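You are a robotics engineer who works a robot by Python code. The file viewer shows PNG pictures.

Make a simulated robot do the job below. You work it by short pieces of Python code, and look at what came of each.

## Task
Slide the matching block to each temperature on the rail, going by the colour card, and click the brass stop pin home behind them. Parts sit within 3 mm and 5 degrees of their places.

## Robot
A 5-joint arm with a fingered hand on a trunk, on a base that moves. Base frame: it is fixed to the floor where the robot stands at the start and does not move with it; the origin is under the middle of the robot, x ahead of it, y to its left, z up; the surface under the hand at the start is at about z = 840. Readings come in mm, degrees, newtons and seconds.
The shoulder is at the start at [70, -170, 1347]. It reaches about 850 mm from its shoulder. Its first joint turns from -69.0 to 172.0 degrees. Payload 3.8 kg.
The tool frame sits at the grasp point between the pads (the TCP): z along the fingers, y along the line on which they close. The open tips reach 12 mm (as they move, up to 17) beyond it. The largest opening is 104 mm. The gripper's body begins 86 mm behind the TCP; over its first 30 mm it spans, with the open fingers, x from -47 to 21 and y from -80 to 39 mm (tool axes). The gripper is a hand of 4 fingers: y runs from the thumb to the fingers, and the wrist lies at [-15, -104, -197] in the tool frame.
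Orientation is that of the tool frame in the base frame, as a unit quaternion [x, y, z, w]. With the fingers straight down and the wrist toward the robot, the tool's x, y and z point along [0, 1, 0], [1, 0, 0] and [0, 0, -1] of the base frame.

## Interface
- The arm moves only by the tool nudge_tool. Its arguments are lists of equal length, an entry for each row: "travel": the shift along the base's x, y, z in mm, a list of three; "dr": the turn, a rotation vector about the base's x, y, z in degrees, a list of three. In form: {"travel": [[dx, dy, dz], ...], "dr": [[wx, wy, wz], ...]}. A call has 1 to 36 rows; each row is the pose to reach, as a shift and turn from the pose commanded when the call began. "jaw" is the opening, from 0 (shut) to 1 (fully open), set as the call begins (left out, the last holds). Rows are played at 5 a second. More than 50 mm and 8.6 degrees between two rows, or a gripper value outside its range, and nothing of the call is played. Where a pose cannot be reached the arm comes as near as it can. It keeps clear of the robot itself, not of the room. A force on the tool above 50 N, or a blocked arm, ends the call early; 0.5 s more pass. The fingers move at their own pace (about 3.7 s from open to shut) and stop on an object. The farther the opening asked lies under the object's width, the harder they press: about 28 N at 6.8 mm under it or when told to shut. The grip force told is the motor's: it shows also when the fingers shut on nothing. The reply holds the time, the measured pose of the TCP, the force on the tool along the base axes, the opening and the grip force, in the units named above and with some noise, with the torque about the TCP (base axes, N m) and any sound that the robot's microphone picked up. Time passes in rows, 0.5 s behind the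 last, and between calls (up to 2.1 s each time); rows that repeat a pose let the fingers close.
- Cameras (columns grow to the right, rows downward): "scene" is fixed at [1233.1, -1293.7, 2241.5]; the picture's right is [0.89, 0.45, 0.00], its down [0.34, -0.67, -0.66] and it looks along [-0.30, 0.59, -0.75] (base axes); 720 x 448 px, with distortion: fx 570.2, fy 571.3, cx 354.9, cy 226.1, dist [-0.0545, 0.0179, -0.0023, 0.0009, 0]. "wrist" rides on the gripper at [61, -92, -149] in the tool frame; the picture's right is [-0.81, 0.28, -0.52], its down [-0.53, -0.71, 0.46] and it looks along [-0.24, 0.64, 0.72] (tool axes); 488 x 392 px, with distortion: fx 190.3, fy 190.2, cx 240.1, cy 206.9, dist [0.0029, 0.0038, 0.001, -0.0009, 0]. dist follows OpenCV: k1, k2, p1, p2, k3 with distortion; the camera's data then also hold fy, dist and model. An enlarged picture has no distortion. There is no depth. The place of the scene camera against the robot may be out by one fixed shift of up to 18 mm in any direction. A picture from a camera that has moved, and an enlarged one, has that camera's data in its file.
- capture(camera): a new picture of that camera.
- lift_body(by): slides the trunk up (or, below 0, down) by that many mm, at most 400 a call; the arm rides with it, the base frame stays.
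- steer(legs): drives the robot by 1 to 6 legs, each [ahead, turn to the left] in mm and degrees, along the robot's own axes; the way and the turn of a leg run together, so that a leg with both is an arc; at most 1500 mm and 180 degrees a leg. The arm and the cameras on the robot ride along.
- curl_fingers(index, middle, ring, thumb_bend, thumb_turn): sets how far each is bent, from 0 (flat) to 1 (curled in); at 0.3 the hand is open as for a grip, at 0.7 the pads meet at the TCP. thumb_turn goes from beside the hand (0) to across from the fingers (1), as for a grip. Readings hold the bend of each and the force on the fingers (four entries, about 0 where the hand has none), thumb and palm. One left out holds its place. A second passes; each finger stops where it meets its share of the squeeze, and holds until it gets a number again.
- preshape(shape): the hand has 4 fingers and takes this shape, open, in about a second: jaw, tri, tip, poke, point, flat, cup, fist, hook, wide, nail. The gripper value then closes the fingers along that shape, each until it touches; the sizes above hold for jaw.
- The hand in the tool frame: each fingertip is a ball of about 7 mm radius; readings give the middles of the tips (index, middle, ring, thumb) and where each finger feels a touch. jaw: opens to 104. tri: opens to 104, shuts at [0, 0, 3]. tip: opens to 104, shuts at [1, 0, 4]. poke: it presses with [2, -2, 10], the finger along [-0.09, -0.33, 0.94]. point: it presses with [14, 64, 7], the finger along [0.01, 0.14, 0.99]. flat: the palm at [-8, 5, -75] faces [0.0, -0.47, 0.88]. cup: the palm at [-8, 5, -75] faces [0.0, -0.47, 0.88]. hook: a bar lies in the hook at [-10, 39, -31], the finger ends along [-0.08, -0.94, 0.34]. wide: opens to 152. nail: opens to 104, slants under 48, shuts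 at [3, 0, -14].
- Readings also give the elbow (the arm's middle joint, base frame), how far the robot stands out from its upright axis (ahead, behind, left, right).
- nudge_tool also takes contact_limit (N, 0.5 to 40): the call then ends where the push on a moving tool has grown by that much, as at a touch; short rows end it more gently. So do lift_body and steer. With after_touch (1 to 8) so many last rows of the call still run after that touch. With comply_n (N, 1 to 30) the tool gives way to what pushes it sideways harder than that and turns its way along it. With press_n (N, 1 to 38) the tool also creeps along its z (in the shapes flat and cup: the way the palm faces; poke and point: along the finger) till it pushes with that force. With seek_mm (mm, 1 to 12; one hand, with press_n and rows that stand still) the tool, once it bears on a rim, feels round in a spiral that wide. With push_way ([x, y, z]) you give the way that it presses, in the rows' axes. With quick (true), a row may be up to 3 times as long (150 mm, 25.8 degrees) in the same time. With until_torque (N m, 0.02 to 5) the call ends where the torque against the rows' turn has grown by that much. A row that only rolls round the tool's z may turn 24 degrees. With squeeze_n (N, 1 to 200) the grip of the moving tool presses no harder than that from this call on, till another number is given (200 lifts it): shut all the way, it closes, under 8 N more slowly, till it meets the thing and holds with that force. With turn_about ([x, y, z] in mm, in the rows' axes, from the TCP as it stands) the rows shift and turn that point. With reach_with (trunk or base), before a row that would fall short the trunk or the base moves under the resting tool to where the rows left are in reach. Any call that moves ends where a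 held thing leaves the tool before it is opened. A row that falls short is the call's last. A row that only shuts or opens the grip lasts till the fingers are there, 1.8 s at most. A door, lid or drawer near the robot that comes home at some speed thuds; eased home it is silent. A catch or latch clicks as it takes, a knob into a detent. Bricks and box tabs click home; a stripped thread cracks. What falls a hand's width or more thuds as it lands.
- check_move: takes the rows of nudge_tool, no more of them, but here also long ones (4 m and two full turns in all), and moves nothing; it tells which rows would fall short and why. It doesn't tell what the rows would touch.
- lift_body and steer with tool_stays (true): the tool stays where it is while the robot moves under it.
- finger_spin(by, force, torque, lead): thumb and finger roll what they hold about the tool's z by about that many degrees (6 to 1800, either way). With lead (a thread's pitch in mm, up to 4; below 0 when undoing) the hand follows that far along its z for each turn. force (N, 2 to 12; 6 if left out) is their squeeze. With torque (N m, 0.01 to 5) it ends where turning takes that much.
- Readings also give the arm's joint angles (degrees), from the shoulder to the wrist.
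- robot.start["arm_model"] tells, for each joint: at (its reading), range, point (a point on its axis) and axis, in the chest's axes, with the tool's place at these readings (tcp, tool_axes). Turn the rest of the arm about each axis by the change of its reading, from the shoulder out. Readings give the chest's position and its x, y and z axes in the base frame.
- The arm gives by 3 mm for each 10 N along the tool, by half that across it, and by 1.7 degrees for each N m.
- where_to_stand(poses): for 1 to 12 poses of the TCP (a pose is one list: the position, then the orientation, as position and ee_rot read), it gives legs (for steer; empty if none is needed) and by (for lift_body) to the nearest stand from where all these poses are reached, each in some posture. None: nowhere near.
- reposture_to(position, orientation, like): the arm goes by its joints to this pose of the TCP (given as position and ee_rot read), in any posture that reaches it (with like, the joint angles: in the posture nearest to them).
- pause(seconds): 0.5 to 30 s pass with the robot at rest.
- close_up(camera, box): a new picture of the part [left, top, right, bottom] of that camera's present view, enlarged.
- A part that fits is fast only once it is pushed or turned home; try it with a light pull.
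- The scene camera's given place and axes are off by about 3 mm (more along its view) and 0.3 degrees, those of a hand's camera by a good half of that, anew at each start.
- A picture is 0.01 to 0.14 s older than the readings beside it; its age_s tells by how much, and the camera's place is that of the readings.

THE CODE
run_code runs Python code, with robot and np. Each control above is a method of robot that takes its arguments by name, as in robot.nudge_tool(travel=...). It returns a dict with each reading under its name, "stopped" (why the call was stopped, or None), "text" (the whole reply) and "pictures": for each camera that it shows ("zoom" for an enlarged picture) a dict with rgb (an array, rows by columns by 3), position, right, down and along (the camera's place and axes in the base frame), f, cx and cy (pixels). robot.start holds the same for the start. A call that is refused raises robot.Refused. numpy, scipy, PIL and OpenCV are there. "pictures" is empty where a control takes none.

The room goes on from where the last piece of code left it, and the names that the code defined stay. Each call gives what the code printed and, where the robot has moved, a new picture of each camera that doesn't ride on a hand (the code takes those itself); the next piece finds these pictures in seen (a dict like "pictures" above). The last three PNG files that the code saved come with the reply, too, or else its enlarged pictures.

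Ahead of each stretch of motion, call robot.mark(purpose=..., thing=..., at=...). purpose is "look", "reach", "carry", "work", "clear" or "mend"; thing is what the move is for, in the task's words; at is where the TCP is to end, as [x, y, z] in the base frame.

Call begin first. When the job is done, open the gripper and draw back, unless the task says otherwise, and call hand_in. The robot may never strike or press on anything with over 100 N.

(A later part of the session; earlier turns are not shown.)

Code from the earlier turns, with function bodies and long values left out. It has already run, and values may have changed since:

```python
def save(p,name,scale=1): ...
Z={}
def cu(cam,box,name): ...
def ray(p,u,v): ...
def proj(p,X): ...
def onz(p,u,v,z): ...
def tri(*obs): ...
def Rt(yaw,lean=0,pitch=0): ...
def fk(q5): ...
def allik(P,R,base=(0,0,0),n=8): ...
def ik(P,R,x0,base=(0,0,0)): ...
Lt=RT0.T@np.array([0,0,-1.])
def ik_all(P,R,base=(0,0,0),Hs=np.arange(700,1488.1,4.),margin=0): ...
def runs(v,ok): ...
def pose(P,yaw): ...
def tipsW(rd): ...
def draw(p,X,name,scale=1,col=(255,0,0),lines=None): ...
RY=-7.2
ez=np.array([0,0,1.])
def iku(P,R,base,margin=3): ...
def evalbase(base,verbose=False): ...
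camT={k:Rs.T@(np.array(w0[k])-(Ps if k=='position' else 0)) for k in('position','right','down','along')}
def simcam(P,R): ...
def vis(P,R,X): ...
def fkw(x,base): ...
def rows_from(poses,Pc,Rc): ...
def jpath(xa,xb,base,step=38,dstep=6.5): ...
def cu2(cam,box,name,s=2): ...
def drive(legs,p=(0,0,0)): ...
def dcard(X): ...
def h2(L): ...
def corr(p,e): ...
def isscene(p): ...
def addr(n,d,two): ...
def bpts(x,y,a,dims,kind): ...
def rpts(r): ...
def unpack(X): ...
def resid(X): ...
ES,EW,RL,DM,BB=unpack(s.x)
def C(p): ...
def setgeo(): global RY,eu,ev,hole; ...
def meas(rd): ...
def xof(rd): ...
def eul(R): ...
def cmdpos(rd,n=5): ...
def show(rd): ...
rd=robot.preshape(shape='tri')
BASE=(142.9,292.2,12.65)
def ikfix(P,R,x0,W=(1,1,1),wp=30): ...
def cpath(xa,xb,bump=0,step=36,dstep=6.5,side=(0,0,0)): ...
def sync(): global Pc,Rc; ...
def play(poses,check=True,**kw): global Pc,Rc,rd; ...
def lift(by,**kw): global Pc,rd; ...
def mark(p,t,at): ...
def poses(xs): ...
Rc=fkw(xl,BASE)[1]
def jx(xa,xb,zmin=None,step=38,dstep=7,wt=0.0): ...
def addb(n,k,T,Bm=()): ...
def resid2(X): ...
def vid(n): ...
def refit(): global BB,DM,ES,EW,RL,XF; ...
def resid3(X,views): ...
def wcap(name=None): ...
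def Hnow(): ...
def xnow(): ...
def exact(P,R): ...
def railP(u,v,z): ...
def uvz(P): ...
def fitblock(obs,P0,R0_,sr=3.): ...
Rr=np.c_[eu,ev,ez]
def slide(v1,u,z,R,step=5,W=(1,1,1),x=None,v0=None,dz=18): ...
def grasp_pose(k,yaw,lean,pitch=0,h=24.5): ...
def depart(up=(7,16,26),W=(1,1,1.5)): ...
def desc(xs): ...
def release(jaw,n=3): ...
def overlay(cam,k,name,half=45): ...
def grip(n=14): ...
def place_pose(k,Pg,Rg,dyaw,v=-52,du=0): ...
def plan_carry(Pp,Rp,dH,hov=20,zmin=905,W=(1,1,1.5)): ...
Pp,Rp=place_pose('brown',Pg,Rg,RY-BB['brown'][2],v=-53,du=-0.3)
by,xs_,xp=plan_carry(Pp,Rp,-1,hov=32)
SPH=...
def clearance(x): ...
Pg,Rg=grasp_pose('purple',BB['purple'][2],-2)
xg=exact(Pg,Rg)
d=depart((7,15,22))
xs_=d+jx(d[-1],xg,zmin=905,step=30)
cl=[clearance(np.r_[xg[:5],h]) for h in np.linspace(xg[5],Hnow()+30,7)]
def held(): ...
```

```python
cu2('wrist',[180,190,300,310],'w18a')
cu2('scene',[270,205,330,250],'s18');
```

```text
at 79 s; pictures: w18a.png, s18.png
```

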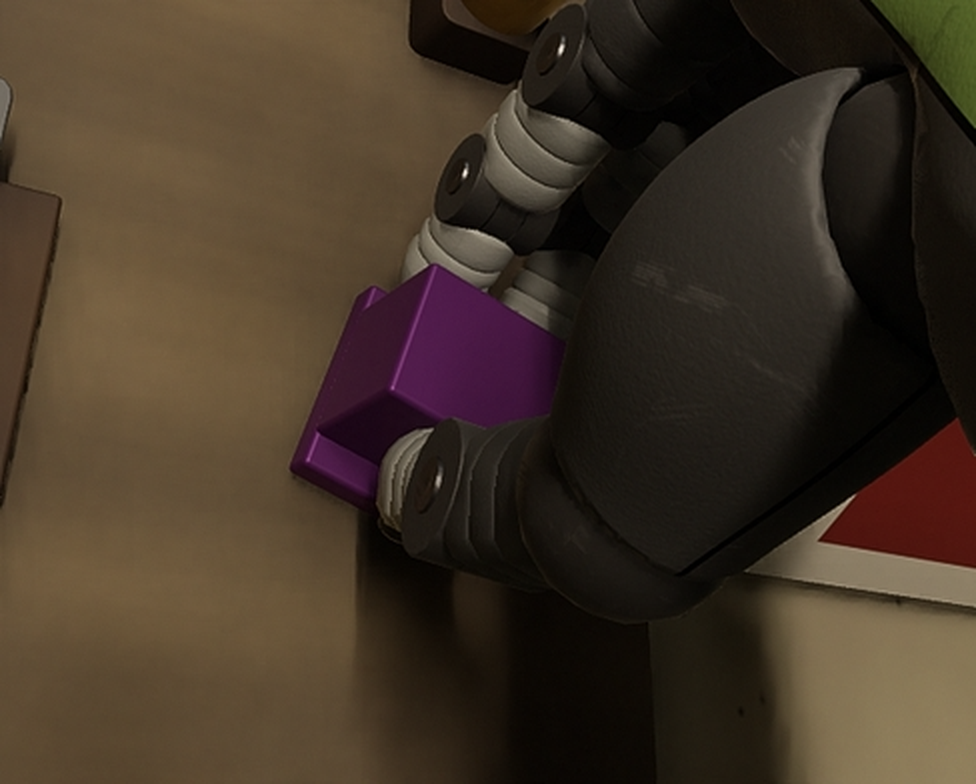

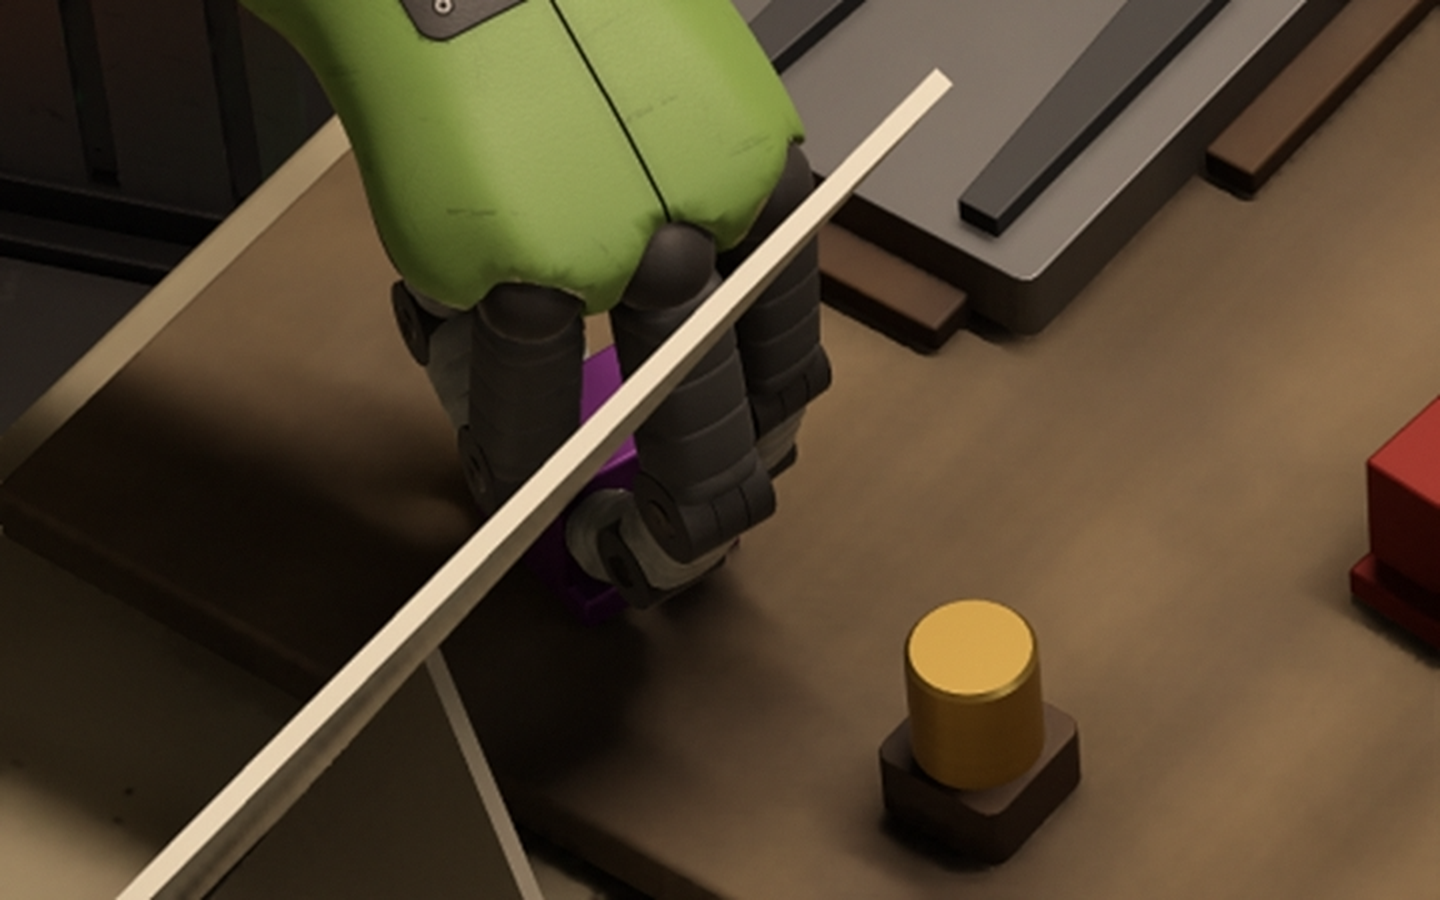

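```python
def held(): 
    f=rd['finger forces'];T=np.array(rd['fingertips']);assert min(f[0],f[1])>3 and f[4]>8 and 29<(T[0,1]+T[1,1])/2-T[3,1]<44
    return ((T[0,1]+T[1,1])/2+T[3,1])/2
yc=held()
Pp,Rp=place_pose('purple',Pg,Rg,RY-BB['purple'][2],v=-52,du=-1.8-yc)
by,xs_,xp=plan_carry(Pp,Rp,-5,hov=16,zmin=903)
assert by>35
mark('carry','violet block',Pp)
lift(by);play(poses(xs_));print(rd['fingertips'])
cu2('wrist',[150,190,300,320],'w19a')
cu2('scene',[275,175,345,235],'s19');
```

```text
exact [ -50.38   70.76   82.4    -6.66   85.36 1407.83]
[ -52.26   73.17   83.2    -6.85   88.15 1402.83] [-7.39 -1.92  1.15] 117.7213713623008
lift 46.5805060972682
[([9.0, -125.0, 53.0], [-22.0, -2.0, 0.0], 44), ([8.0, -98.0, 48.0], [-17.0, -2.0, 1.0], 70), ([6.0, -70.0, 43.0], [-11.0, -2.0, 1.0], 98), ([3.0, -52.0, 40.0], [-7.0, -2.0, 1.0], 118)]
t 80.6 P [ 521.2 -309.4  920.8] rail uvz [   9.42 -143.91   56.55] eul [-25.99  -1.94   0.13] H 1417.6 F [0.3, 0.2, -1.9] gap 11.9 grip 13.9 ff [8.1, 6.4, 0.1, 0.1, 14.4, 0.0] stopped None {'touch': [[9.3, 6.2, 4.7], [-8.0, 6.4, 3.0], None, [0.1, -15.8, 3.0]]}
   err [-0.21 -0.63 -1.13]
t 81.9 P [ 527.9 -217.3  904.1] rail uvz [  4.17 -51.72  39.85] eul [-7.36 -1.63  1.28] H 1417.5 F [0.3, -1.3, -1.7] gap 12.1 grip 13.2 ff [8.5, 5.6, 0.0, 0.1, 14.0, 0.0] stopped None {'touch': [[9.7, 6.1, 4.9], [-8.2, 5.7, 5.2], None, [0.1, -16.6, 3.1]]}
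   err [ 0.79  0.06 -0.65] [0.31 0.08 0.02]
[[8.7, 9.6, 5.0], [-7.9, 10.8, 4.6], [-24.9, -4.6, -66.5], [-0.4, -21.9, 3.1]]
at 82 s; pictures: scene, w19a.png, s19.png
```

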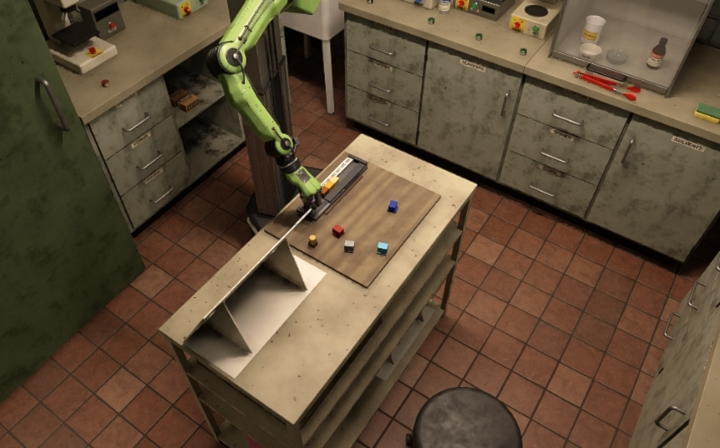

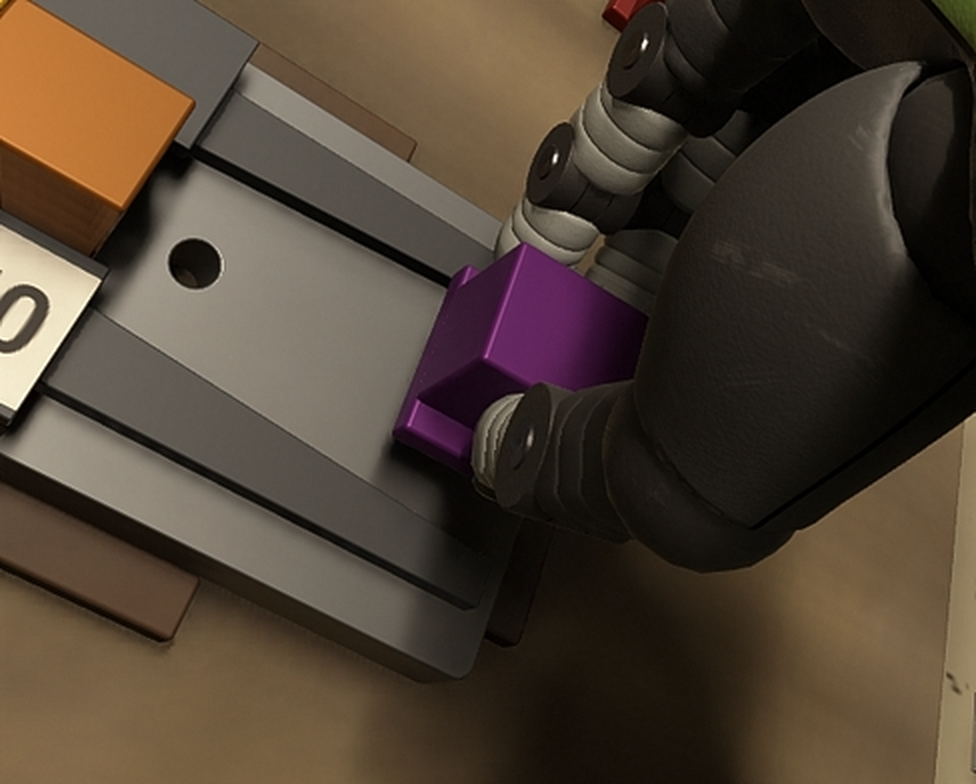

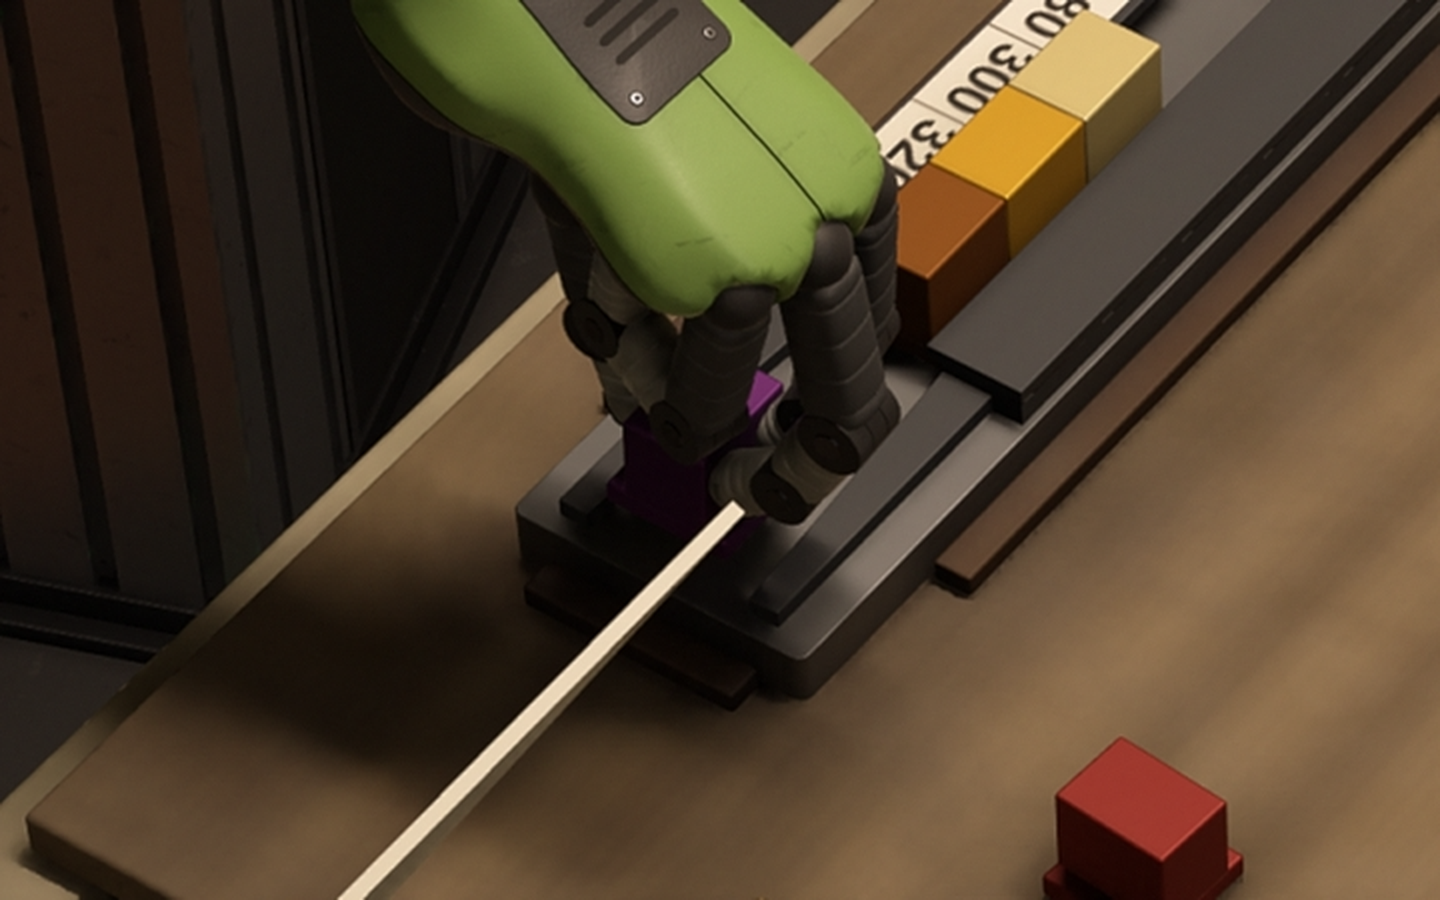

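```python
xb=fitblock([('w19a',(10.7,14.7,27.3),(524,241)),('w19a',(-10.7,14.7,27.3),(483,358)),('w19a',(-15.7,14.7,.3),(393,436)),('w19a',(15.7,14.7,4.7),(468,265)),('s19',(10.7,14.7,27.3),(783,384)),('s19',(-15.7,-14.7,.3),(609,499))],railP(0,-52,16),Rr);b=uvz(xb[:3]);c=uvz(Pc);print(c)
assert abs(b[0])<2 and abs(b[2]-15.5)<2 and abs(xb[5])<5
lift(-16,contact_limit=6)
assert not rd['stopped']
xs_=slide(28,c[0]-b[0],uvz(Pc)[2],Rt(RY-0.7*xb[5],-2,0),W=(1,1,1.5));desc(xs_[::3])
mark('work','violet block',poses(xs_)[-1][0])
play(poses(xs_),contact_limit=9)
cu2('wrist',[60,130,300,320],'w20a')
cu2('scene',[290,160,360,220],'s20');
```

```text
block bottom uvz [  0.98 -53.59  14.59] rot uvz [-0.53  1.88  1.21] res 0.7
[  3.4  -51.88  40.5 ]
t 84.0 P [ 529.2 -218.5  889. ] rail uvz [  5.62 -52.74  24.75] eul [-7.36 -1.64  1.44] H 1401.9 F [-1.2, -0.4, 2.7] gap 12.2 grip 13.8 ff [8.8, 5.3, 0.0, 0.0, 14.9, 0.0] stopped the force on the tool changed by as much as was asked; the commanded pose is now the measured one {'touch': [[9.0, 5.9, 5.4], [-8.7, 6.4, 4.3], None, [0.1, -16.6, 3.1]]}
   err [ 0.25 -0.54  0.31]
Traceback (most recent call last):
  File "code51", line 4, in <module>
    assert not rd['stopped']
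           ^^^^^^^^^^^^^^^^^
AssertionError
at 84 s; pictures: scene
```

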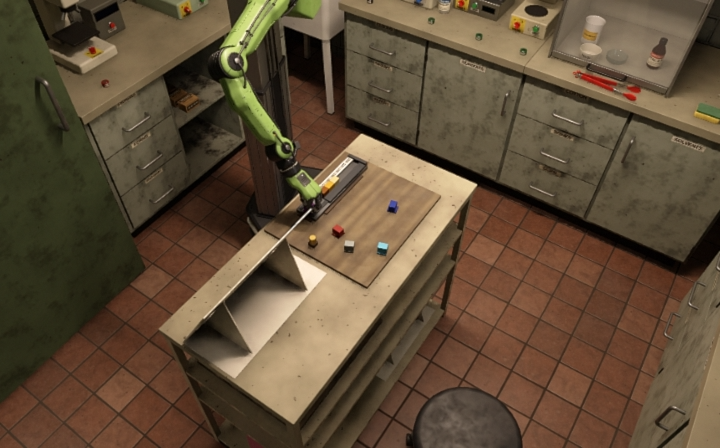

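```python
Rc=meas(rd)[1];print(uvz(Pc),eul(Rc),xnow(),Hnow())
x=xnow();x[5]=Hnow()
xs_=slide(29,c[0]-b[0],25.3,Rt(RY-0.7*xb[5],-2,-0.3),W=(1,1,1.5),x=x);desc(xs_[::3])
mark('work','violet block',poses(xs_)[-1][0])
play(poses(xs_),contact_limit=9)
cu2('wrist',[60,130,300,320],'w20a')
cu2('scene',[290,160,360,220],'s20');
```

```text
[  5.3  -52.24  24.43] [-7.36 -1.64  1.44] [ -52.82   74.18   83.13   -6.39   89.41 1400.01] 1402.4
[([3.0, -47.0, 25.0], [-8.0, -2.0, 2.0], 122), ([3.0, -33.0, 25.0], [-8.0, -2.0, 1.0], 136), ([3.0, -19.0, 25.0], [-8.0, -2.0, 1.0], 151), ([3.0, -4.0, 25.0], [-8.0, -2.0, 1.0], 165), ([2.0, 10.0, 25.0], [-8.0, -2.0, -0.0], 179), ([2.0, 24.0, 25.0], [-8.0, -2.0, -1.0], 194)]
t 87.9 P [ 536.6 -138.   888.6] rail uvz [ 2.56 28.04 24.35] eul [-8.61 -1.88 -0.95] H 1401.9 F [0.9, -1.7, 0.1] gap 13.4 grip 13.9 ff [9.7, 5.6, 0.1, 0.0, 14.2, 0.0] stopped None {'touch': [[8.7, 5.7, 5.0], [-8.9, 6.6, 4.6], None, [-0.4, -16.5, 2.4]]}
   err [ 0.25 -0.98 -0.95] [ 0.06  0.05 -0.36]
at 88 s; pictures: scene, w20a.png, s20.png
```

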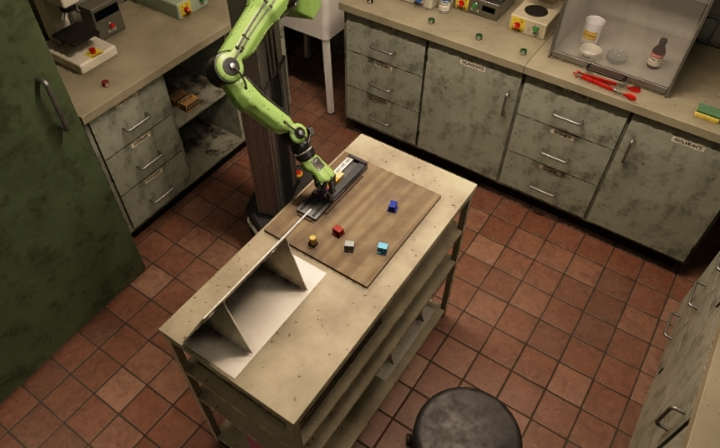

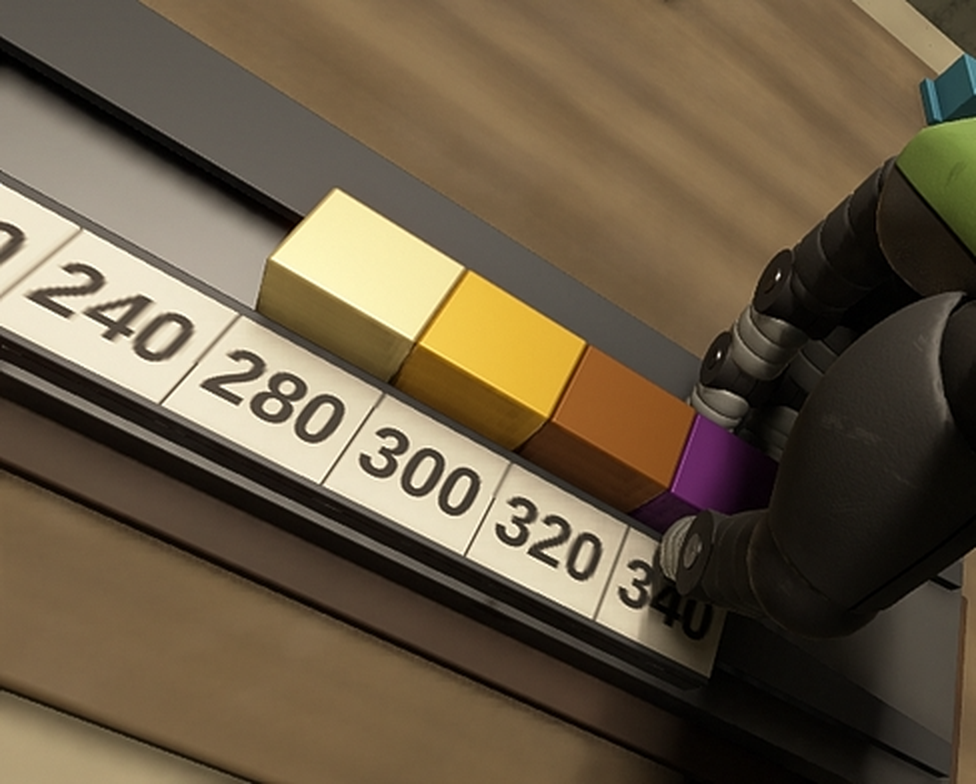

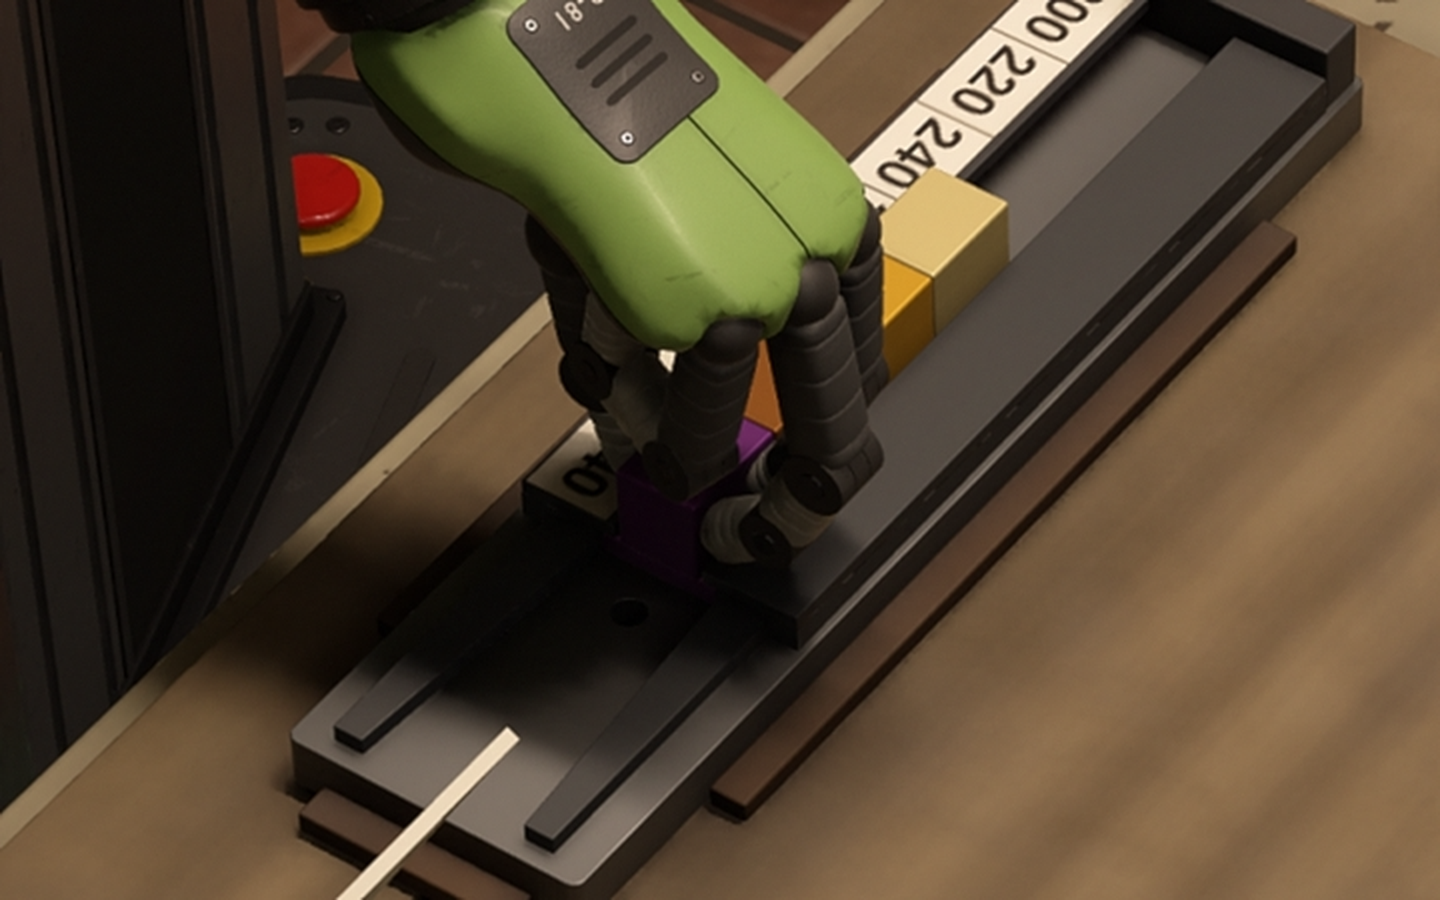

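```python
Pg,Rg=grasp_pose('blue',BB['blue'][2],12,0,25.2);Pg=Pg+[-1,0,0];xg=exact(Pg,Rg);print(xg,clearance(xg))
d=depart((7,15,23));xs_=d+jx(d[-1],xg,zmin=912);desc(xs_)
mark('clear','violet block',Pc+ez*23)
release(0.39,1)
mark('reach','dark blue block',Pg)
play(poses(xs_));print(rd['fingertips'])
overlay('wrist','blue','w21a',35)
```

```text
[ -48.38  116.69   79.54   18.28  127.56 1166.83] 197.88358785963757
[([2.0, 29.0, 32.0], [-8.0, -2.0, 0.0], 199), ([2.0, 29.0, 40.0], [-8.0, -3.0, 1.0], 199), ([2.0, 29.0, 48.0], [-9.0, -4.0, 3.0], 200), ([20.0, 34.0, 57.0], [-8.0, -3.0, 2.0], 204), ([43.0, 40.0, 69.0], [-6.0, -1.0, 1.0], 207), ([69.0, 49.0, 86.0], [-4.0, 2.0, 0.0], 212), ([97.0, 58.0, 107.0], [-1.0, 4.0, -0.0], 212), ([124.0, 69.0, 131.0], [1.0, 6.0, -1.0], 213), ([150.0, 79.0, 157.0], [3.0, 8.0, -1.0], 216), ([172.0, 90.0, 183.0], [5.0, 10.0, -1.0], 225), ([191.0, 100.0, 209.0], [6.0, 11.0, -1.0], 238), ([206.0, 109.0, 231.0], [8.0, 12.0, -0.0], 253), ([216.0, 116.0, 247.0], [8.0, 12.0, 0.0], 266)]
t 89.4 P [ 536.4 -137.7  888.8] rail uvz [ 2.32 28.31 24.55] eul [-8.61 -1.88 -0.95] H 1401.9 F [-0.3, 0.5, 0.2] gap 39.0 grip 0.1 ff [0.1, 0.0, 0.0, 0.0, 0.3, 0.0] stopped None {'mean force': [-0.03, -0.28, 0.3]}
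   err [ 0.05 -0.68 -0.75] [ 0.06  0.05 -0.36]
t 92.6 P [ 760.2  -78.6 1110.8] rail uvz [216.62 115.82 246.55] eul [ 8.59 11.94 -0.33] H 1403.4 F [0.2, 1.0, -1.0] gap 38.7 grip 0.0 ff [0.1, 0.0, 0.0, 0.0, 0.1, 0.0] stopped None {}
   err [ 0.62 -0.03 -0.83] [-0.01 -0.33  0.08]
[[9.1, 27.1, 4.0], [-8.9, 27.7, 5.0], [-24.3, -7.6, -55.1], [-0.3, -28.3, 2.6]]
at 93 s; pictures: scene, w21a.png
```

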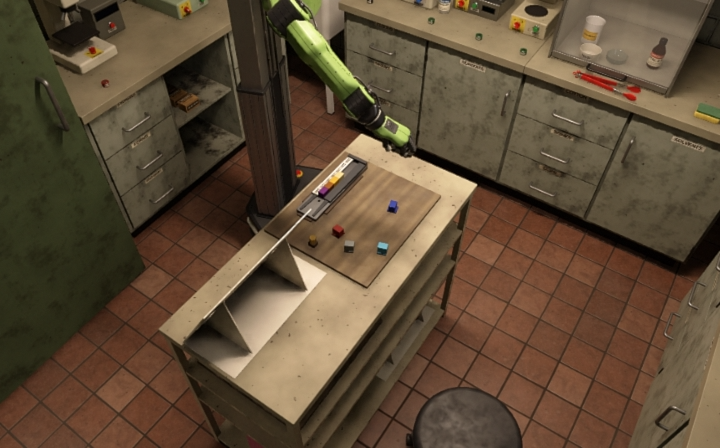

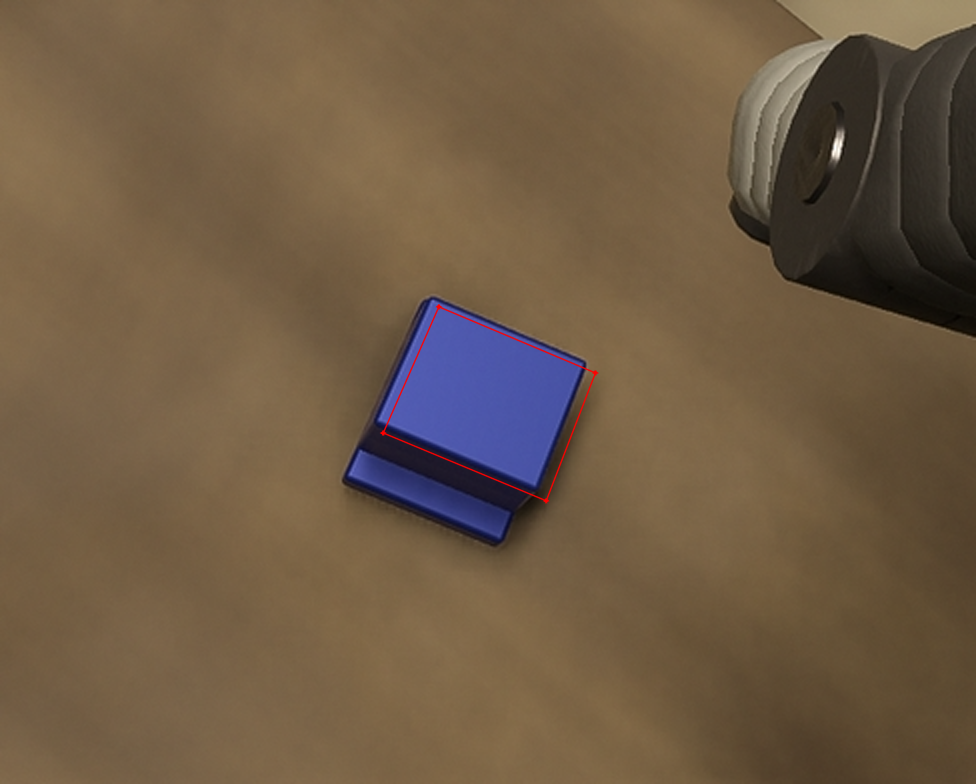

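```python
lift(Pg[2]-Pc[2])
assert not rd['stopped']
grip();yc=held();print(yc)
cu2('wrist',[180,190,300,310],'w22a')
Pp,Rp=place_pose('blue',Pg+[1,0,0],Rg,RY-BB['blue'][2],v=-53,du=-1.8-yc)
by,xs_,xp=plan_carry(Pp,Rp,1,hov=20,zmin=903)
assert by>35
mark('carry','dark blue block',Pp)
lift(by);play(poses(xs_));print(rd['fingertips'])
cu2('wrist',[150,190,300,320],'w23a')
cu2('scene',[275,175,345,235],'s23');
```

```text
t 95.8 P [760.  -78.2 875.7] rail uvz [216.37 116.19  11.45] eul [ 8.59 11.94 -0.33] H 1167.1 F [0.4, -0.4, 0.4] gap 38.7 grip 0.1 ff [0.1, 0.0, 0.0, 0.0, 0.0, 0.0] stopped None {}
   err [ 0.42  0.37 -0.35]
t 97.5 P [760.4 -78.9 875.3] rail uvz [216.86 115.54  11.05] eul [ 8.59 11.94 -0.33] H 1167.1 F [-0.5, -0.5, 0.1] gap 16.2 grip 14.2 ff [7.3, 6.1, 0.0, 0.0, 13.2, 0.0] stopped None {'mean force': [0.21, -0.12, -0.15], 'touch': [[9.7, 7.7, 3.6], [-8.9, 8.9, 3.9], None, [-0.8, -12.6, 3.5]]}
   err [ 0.82 -0.33 -0.75] [-0.01 -0.33  0.08]
[[9.5, 12.4, 4.1], [-8.7, 13.8, 3.9], [-24.8, -7.2, -61.4], [-0.1, -18.4, 3.8]]
-2.6499999999999986
exact [ -50.49   71.31   72.48   14.48   94.38 1395.98]
[ -50.23   70.96   72.45   14.29   93.97 1396.98] [-7.45 11.88 -0.23] 99.73494584484288
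lift 250.15034702133516
[([208.0, 104.0, 250.0], [8.0, 12.0, 0.0], 256), ([196.0, 89.0, 235.0], [7.0, 12.0, 0.0], 235), ([182.0, 72.0, 216.0], [6.0, 13.0, -0.0], 211), ([164.0, 53.0, 196.0], [5.0, 13.0, -0.0], 187), ([145.0, 33.0, 175.0], [4.0, 13.0, -0.0], 165), ([123.0, 15.0, 153.0], [2.0, 13.0, -0.0], 149), ([100.0, -3.0, 131.0], [1.0, 13.0, -1.0], 138), ([77.0, -19.0, 109.0], [-1.0, 13.0, -1.0], 130), ([54.0, -32.0, 89.0], [-3.0, 12.0, -1.0], 118), ([33.0, -42.0, 72.0], [-5.0, 12.0, -1.0], 111), ([15.0, -49.0, 57.0], [-6.0, 12.0, -0.0], 105), ([1.0, -54.0, 45.0], [-7.0, 12.0, -0.0], 103)]
t 100.7 P [ 759.8  -77.9 1125.1] rail uvz [216.13 116.46 260.85] eul [ 8.59 11.94 -0.33] H 1418.5 F [-0.1, 0.4, -1.5] gap 14.8 grip 14.2 ff [7.8, 6.4, 0.0, 0.0, 14.4, 0.0] stopped None {'touch': [[8.2, 7.9, 3.8], [-8.9, 8.9, 4.3], None, [0.2, -13.0, 3.9]]}
   err [ 0.22  0.67 -1.1 ]
t 103.7 P [ 525.9 -218.9  908.6] rail uvz [  2.4  -53.56  44.35] eul [-7.45 12.14 -0.43] H 1418.0 F [0.6, 0.7, -1.0] gap 14.9 grip 14.2 ff [7.0, 6.5, 0.0, 0.1, 13.4, 0.0] stopped None {'touch': [[8.2, 8.8, 4.0], [-9.2, 9.3, 3.9], None, [1.0, -13.5, 2.7]]}
   err [ 1.55 -0.03 -0.86] [ 0.23 -0.23 -0.05]
[[9.5, 13.5, 4.6], [-8.7, 13.8, 3.9], [-25.5, -4.1, -66.6], [0.9, -18.2, 2.5]]
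at 104 s; pictures: scene, w22a.png, w23a.png, s23.png
```

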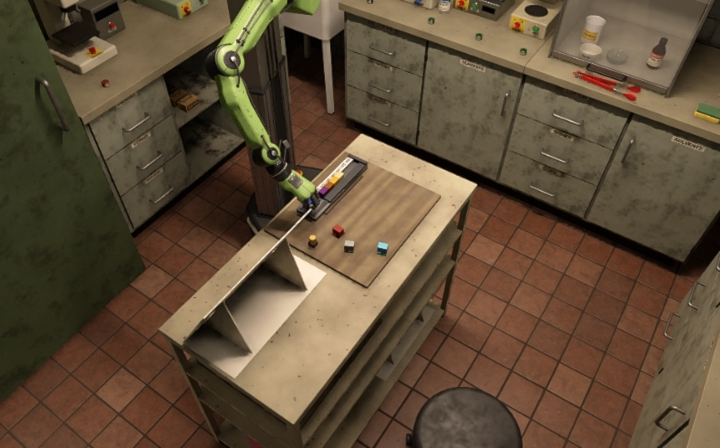

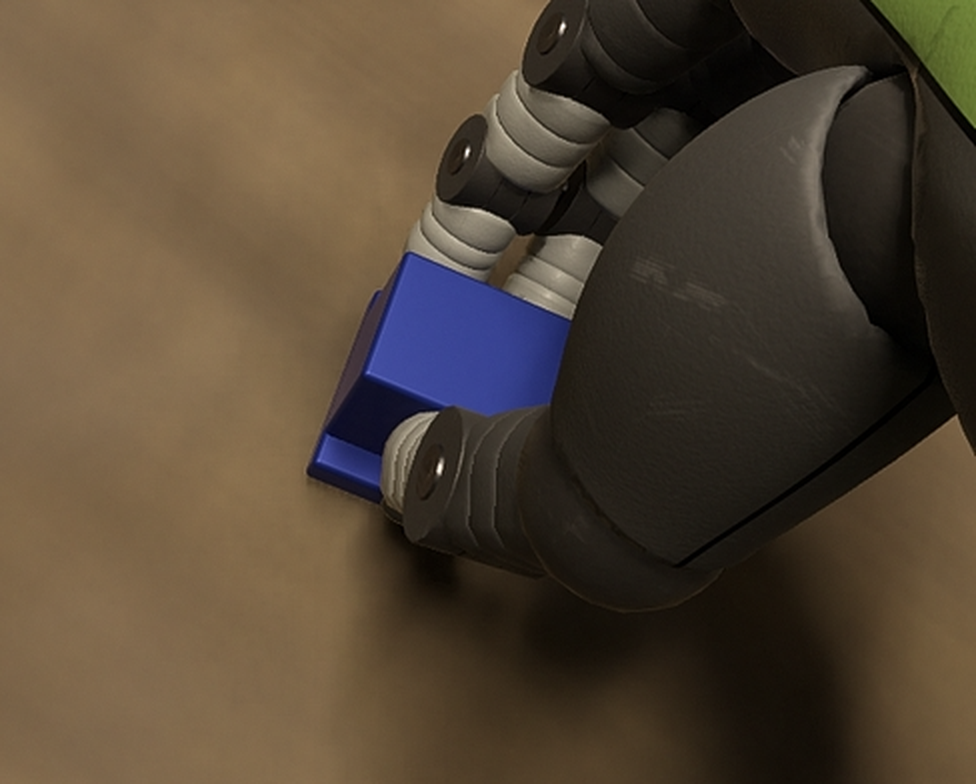

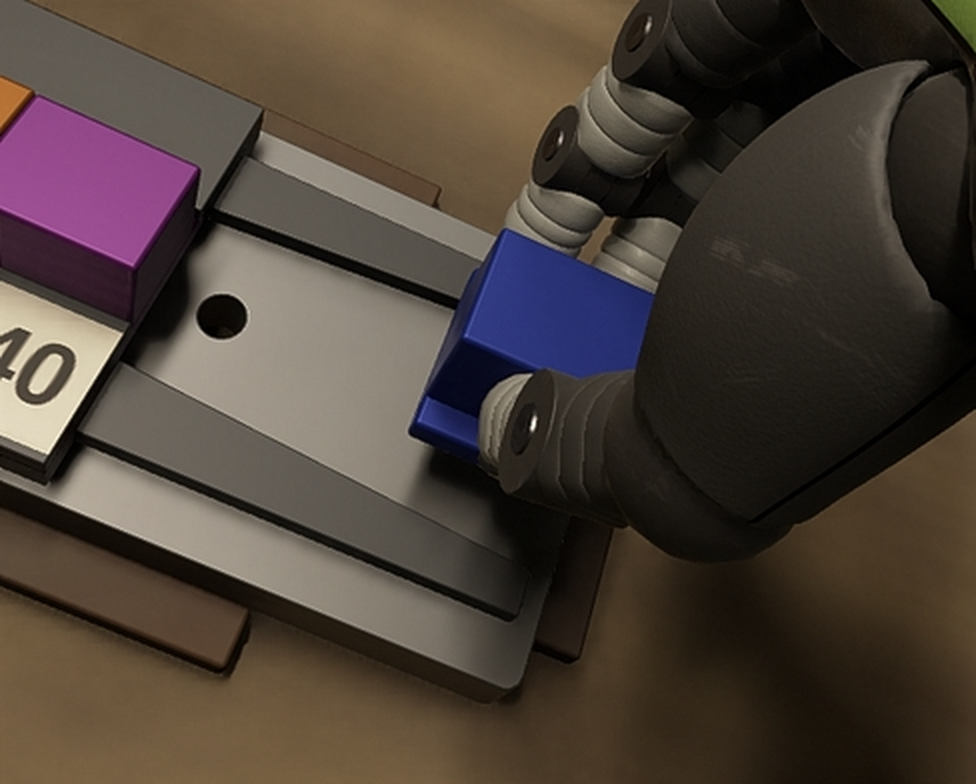

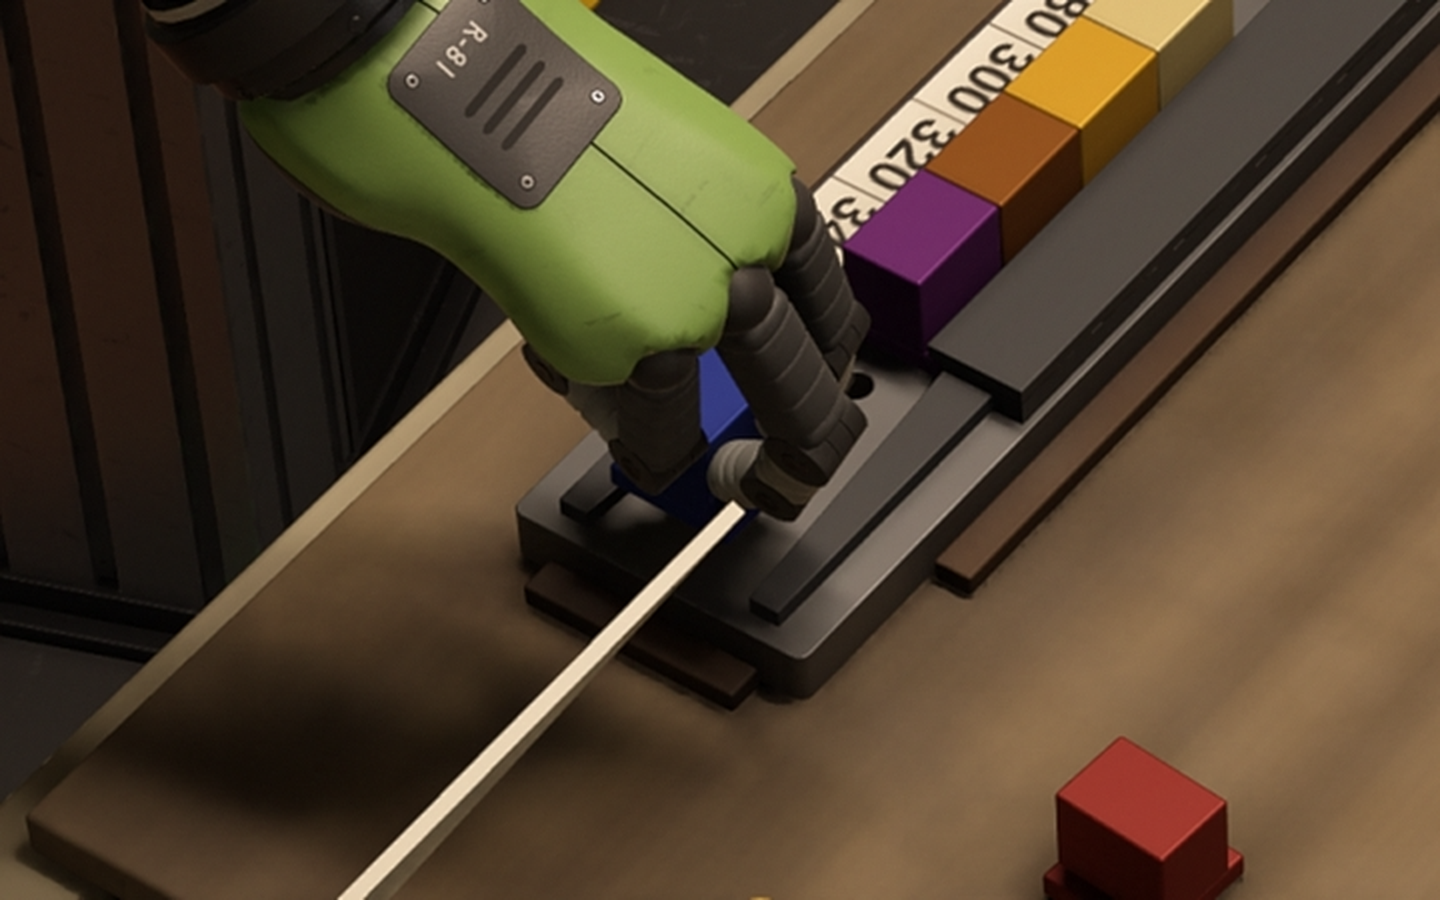

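```python
xb=fitblock([('w23a',(10.7,14.7,27.3),(504,229)),('w23a',(-10.7,14.7,27.3),(463,338)),('w23a',(-15.7,14.7,.3),(409,433)),('s23',(-15.7,-14.7,.3),(612,481))],railP(0,-52,19.5),Rr);b=uvz(xb[:3]);c=uvz(Pc);print(c)
assert abs(b[0])<2 and abs(b[2]-19.5)<2 and abs(xb[5])<5
lift(-19.6,contact_limit=8)
assert not rd['stopped']
xs_=slide(88+c[1]-b[1],c[0]-b[0],uvz(Pc)[2],Rt(RY-0.5*xb[5],12,0),W=(1,1,1.5));desc(xs_[::3])
mark('work','dark blue block',poses(xs_)[-1][0])
play(poses(xs_),contact_limit=9)
wcap('w24')
cu2('scene',[305,148,380,210],'s24');
```

```text
block bottom uvz [  1.21 -50.81  17.98] rot uvz [-0.45  1.44 -0.21] res 1.2
[  0.85 -53.73  45.2 ]
t 105.3 P [ 524.9 -218.4  889.2] rail uvz [  1.34 -53.19  24.95] eul [-7.44 12.07 -0.52] H 1398.1 F [0.0, -0.3, 2.1] gap 14.1 grip 14.1 ff [6.9, 6.6, 0.1, 0.0, 13.5, 0.0] stopped None {'touch': [[9.0, 8.8, 4.0], [-8.4, 8.9, 4.6], None, [-0.4, -12.8, 2.8]]}
   err [ 0.55  0.47 -0.66]
[([-0.0, -49.0, 26.0], [-7.0, 12.0, 0.0], 104), ([-0.0, -34.0, 26.0], [-7.0, 12.0, 1.0], 118), ([0.0, -19.0, 26.0], [-7.0, 12.0, 1.0], 133), ([0.0, -4.0, 26.0], [-7.0, 12.0, 2.0], 147), ([0.0, 11.0, 26.0], [-7.0, 12.0, 2.0], 162), ([0.0, 26.0, 26.0], [-7.0, 12.0, 1.0], 177), ([-0.0, 40.0, 26.0], [-7.0, 12.0, 1.0], 192), ([-0.0, 55.0, 26.0], [-7.0, 12.0, -0.0], 207), ([-1.0, 70.0, 26.0], [-7.0, 12.0, -1.0], 222), ([-1.0, 85.0, 26.0], [-7.0, 12.0, -2.0], 236)]
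t 109.3 P [ 535.7 -143.   890.8] rail uvz [ 2.31 22.97 26.55] eul [-7.34 12.16  0.78] H 1398.4 F [-0.7, 0.5, 5.6] gap 14.8 grip 14.1 ff [6.7, 14.6, 0.0, 0.1, 14.1, 0.0] stopped stopped in row 18: the force on the tool changed by as much as was asked; the commanded pose now lies on the row's line, as far along as the tool got {'touch': [[8.9, 7.6, 4.7], [-11.3, 8.7, 8.0], None, [-0.1, -14.2, 3.5]], 'stopped in row 18': "the force on the tool changed by as much as was asked; the commanded pose now lies on the row's line, as far along as the tool got"}
at 109 s; pictures: scene, w24.png, s24.png
```

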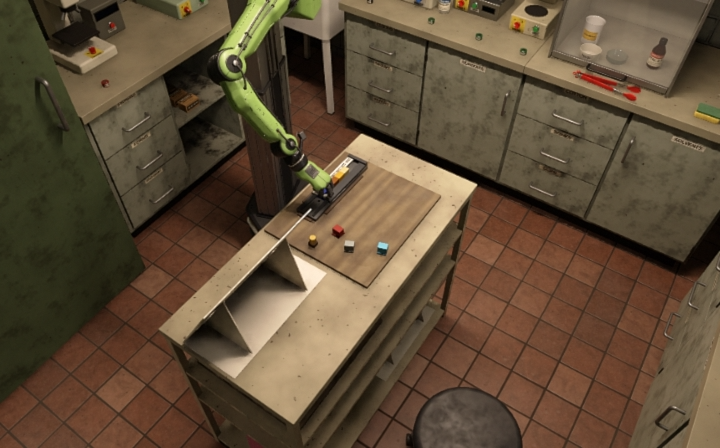

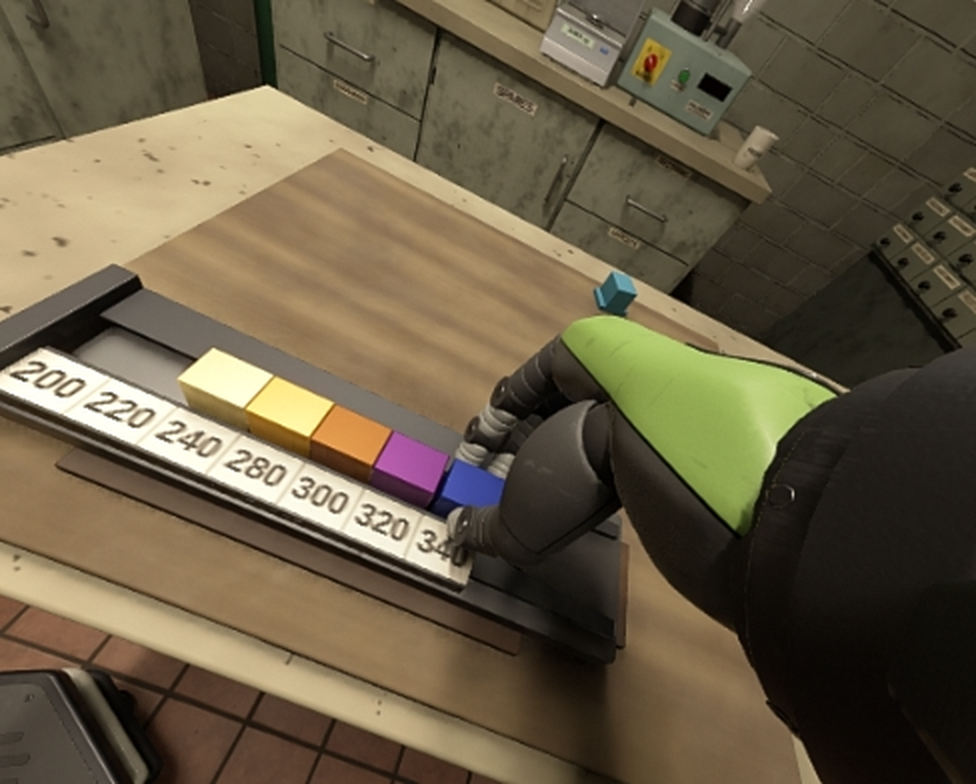

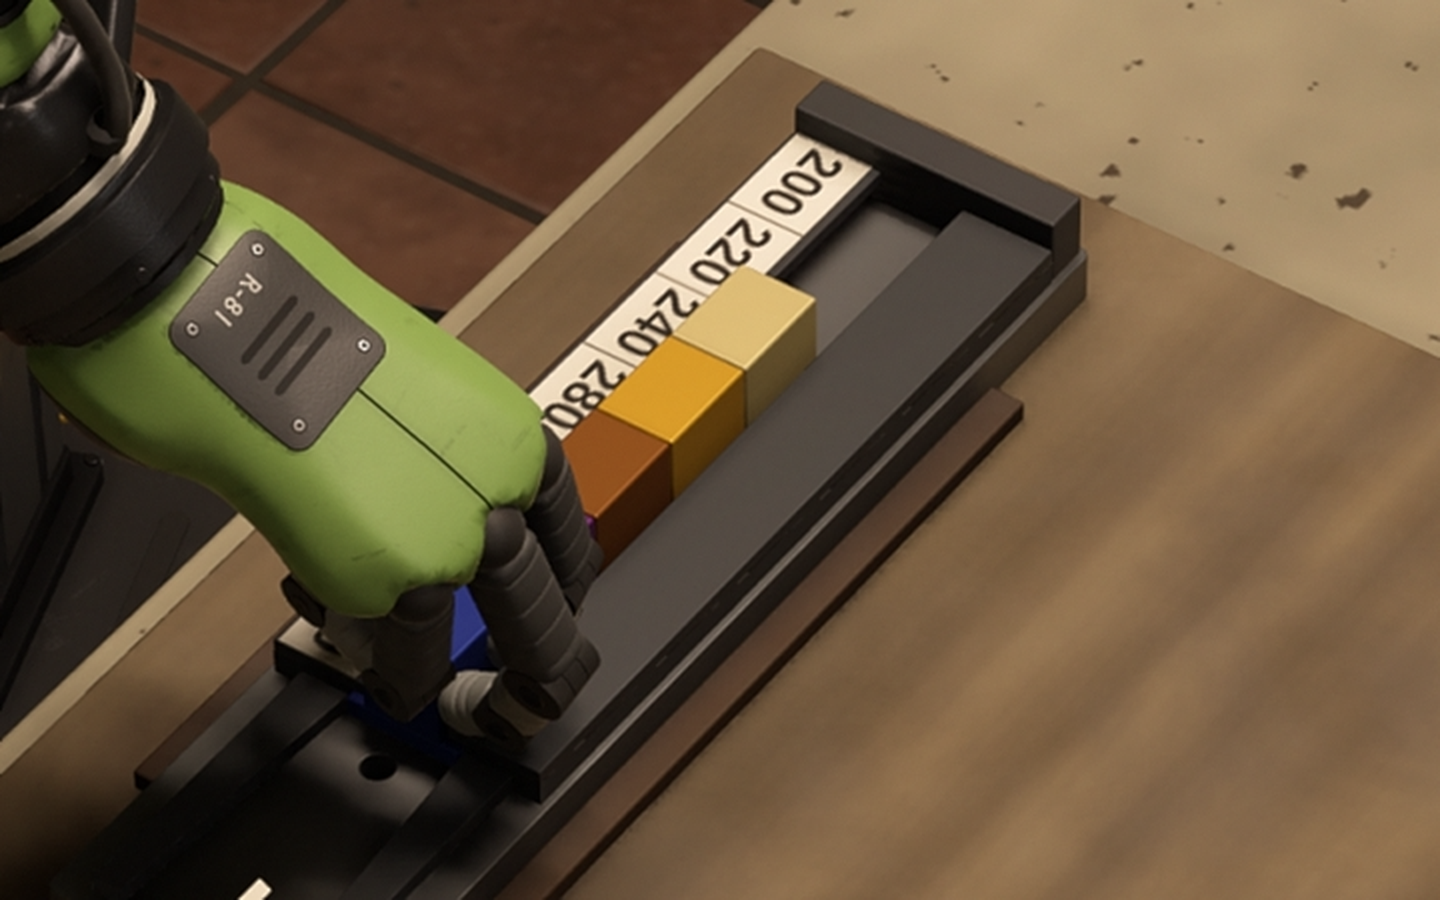

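```python
print(uvz(Pc),eul(Rc))
mark('mend','dark blue block',Pc+ez*2.6)
lift(2.6);print(uvz(Pc))
cu2('scene',[295,185,335,215],'s25');
```

```text
[ 0.58 22.27 24.51] [-7.34 12.16  0.78]
t 110.0 P [ 535.3 -143.   891.2] rail uvz [ 1.92 22.92 26.95] eul [-7.27 12.22  0.86] H 1399.9 F [0.8, 1.6, 0.1] gap 14.7 grip 14.1 ff [6.9, 11.5, 0.0, 0.1, 12.7, 0.0] stopped None {'touch': [[7.9, 8.5, 4.0], [-12.3, 8.2, 7.3], None, [0.1, -14.0, 2.7]]}
   err [ 1.41  0.47 -0.17]
[ 0.58 22.27 27.11]
at 110 s; pictures: scene, s25.png
```

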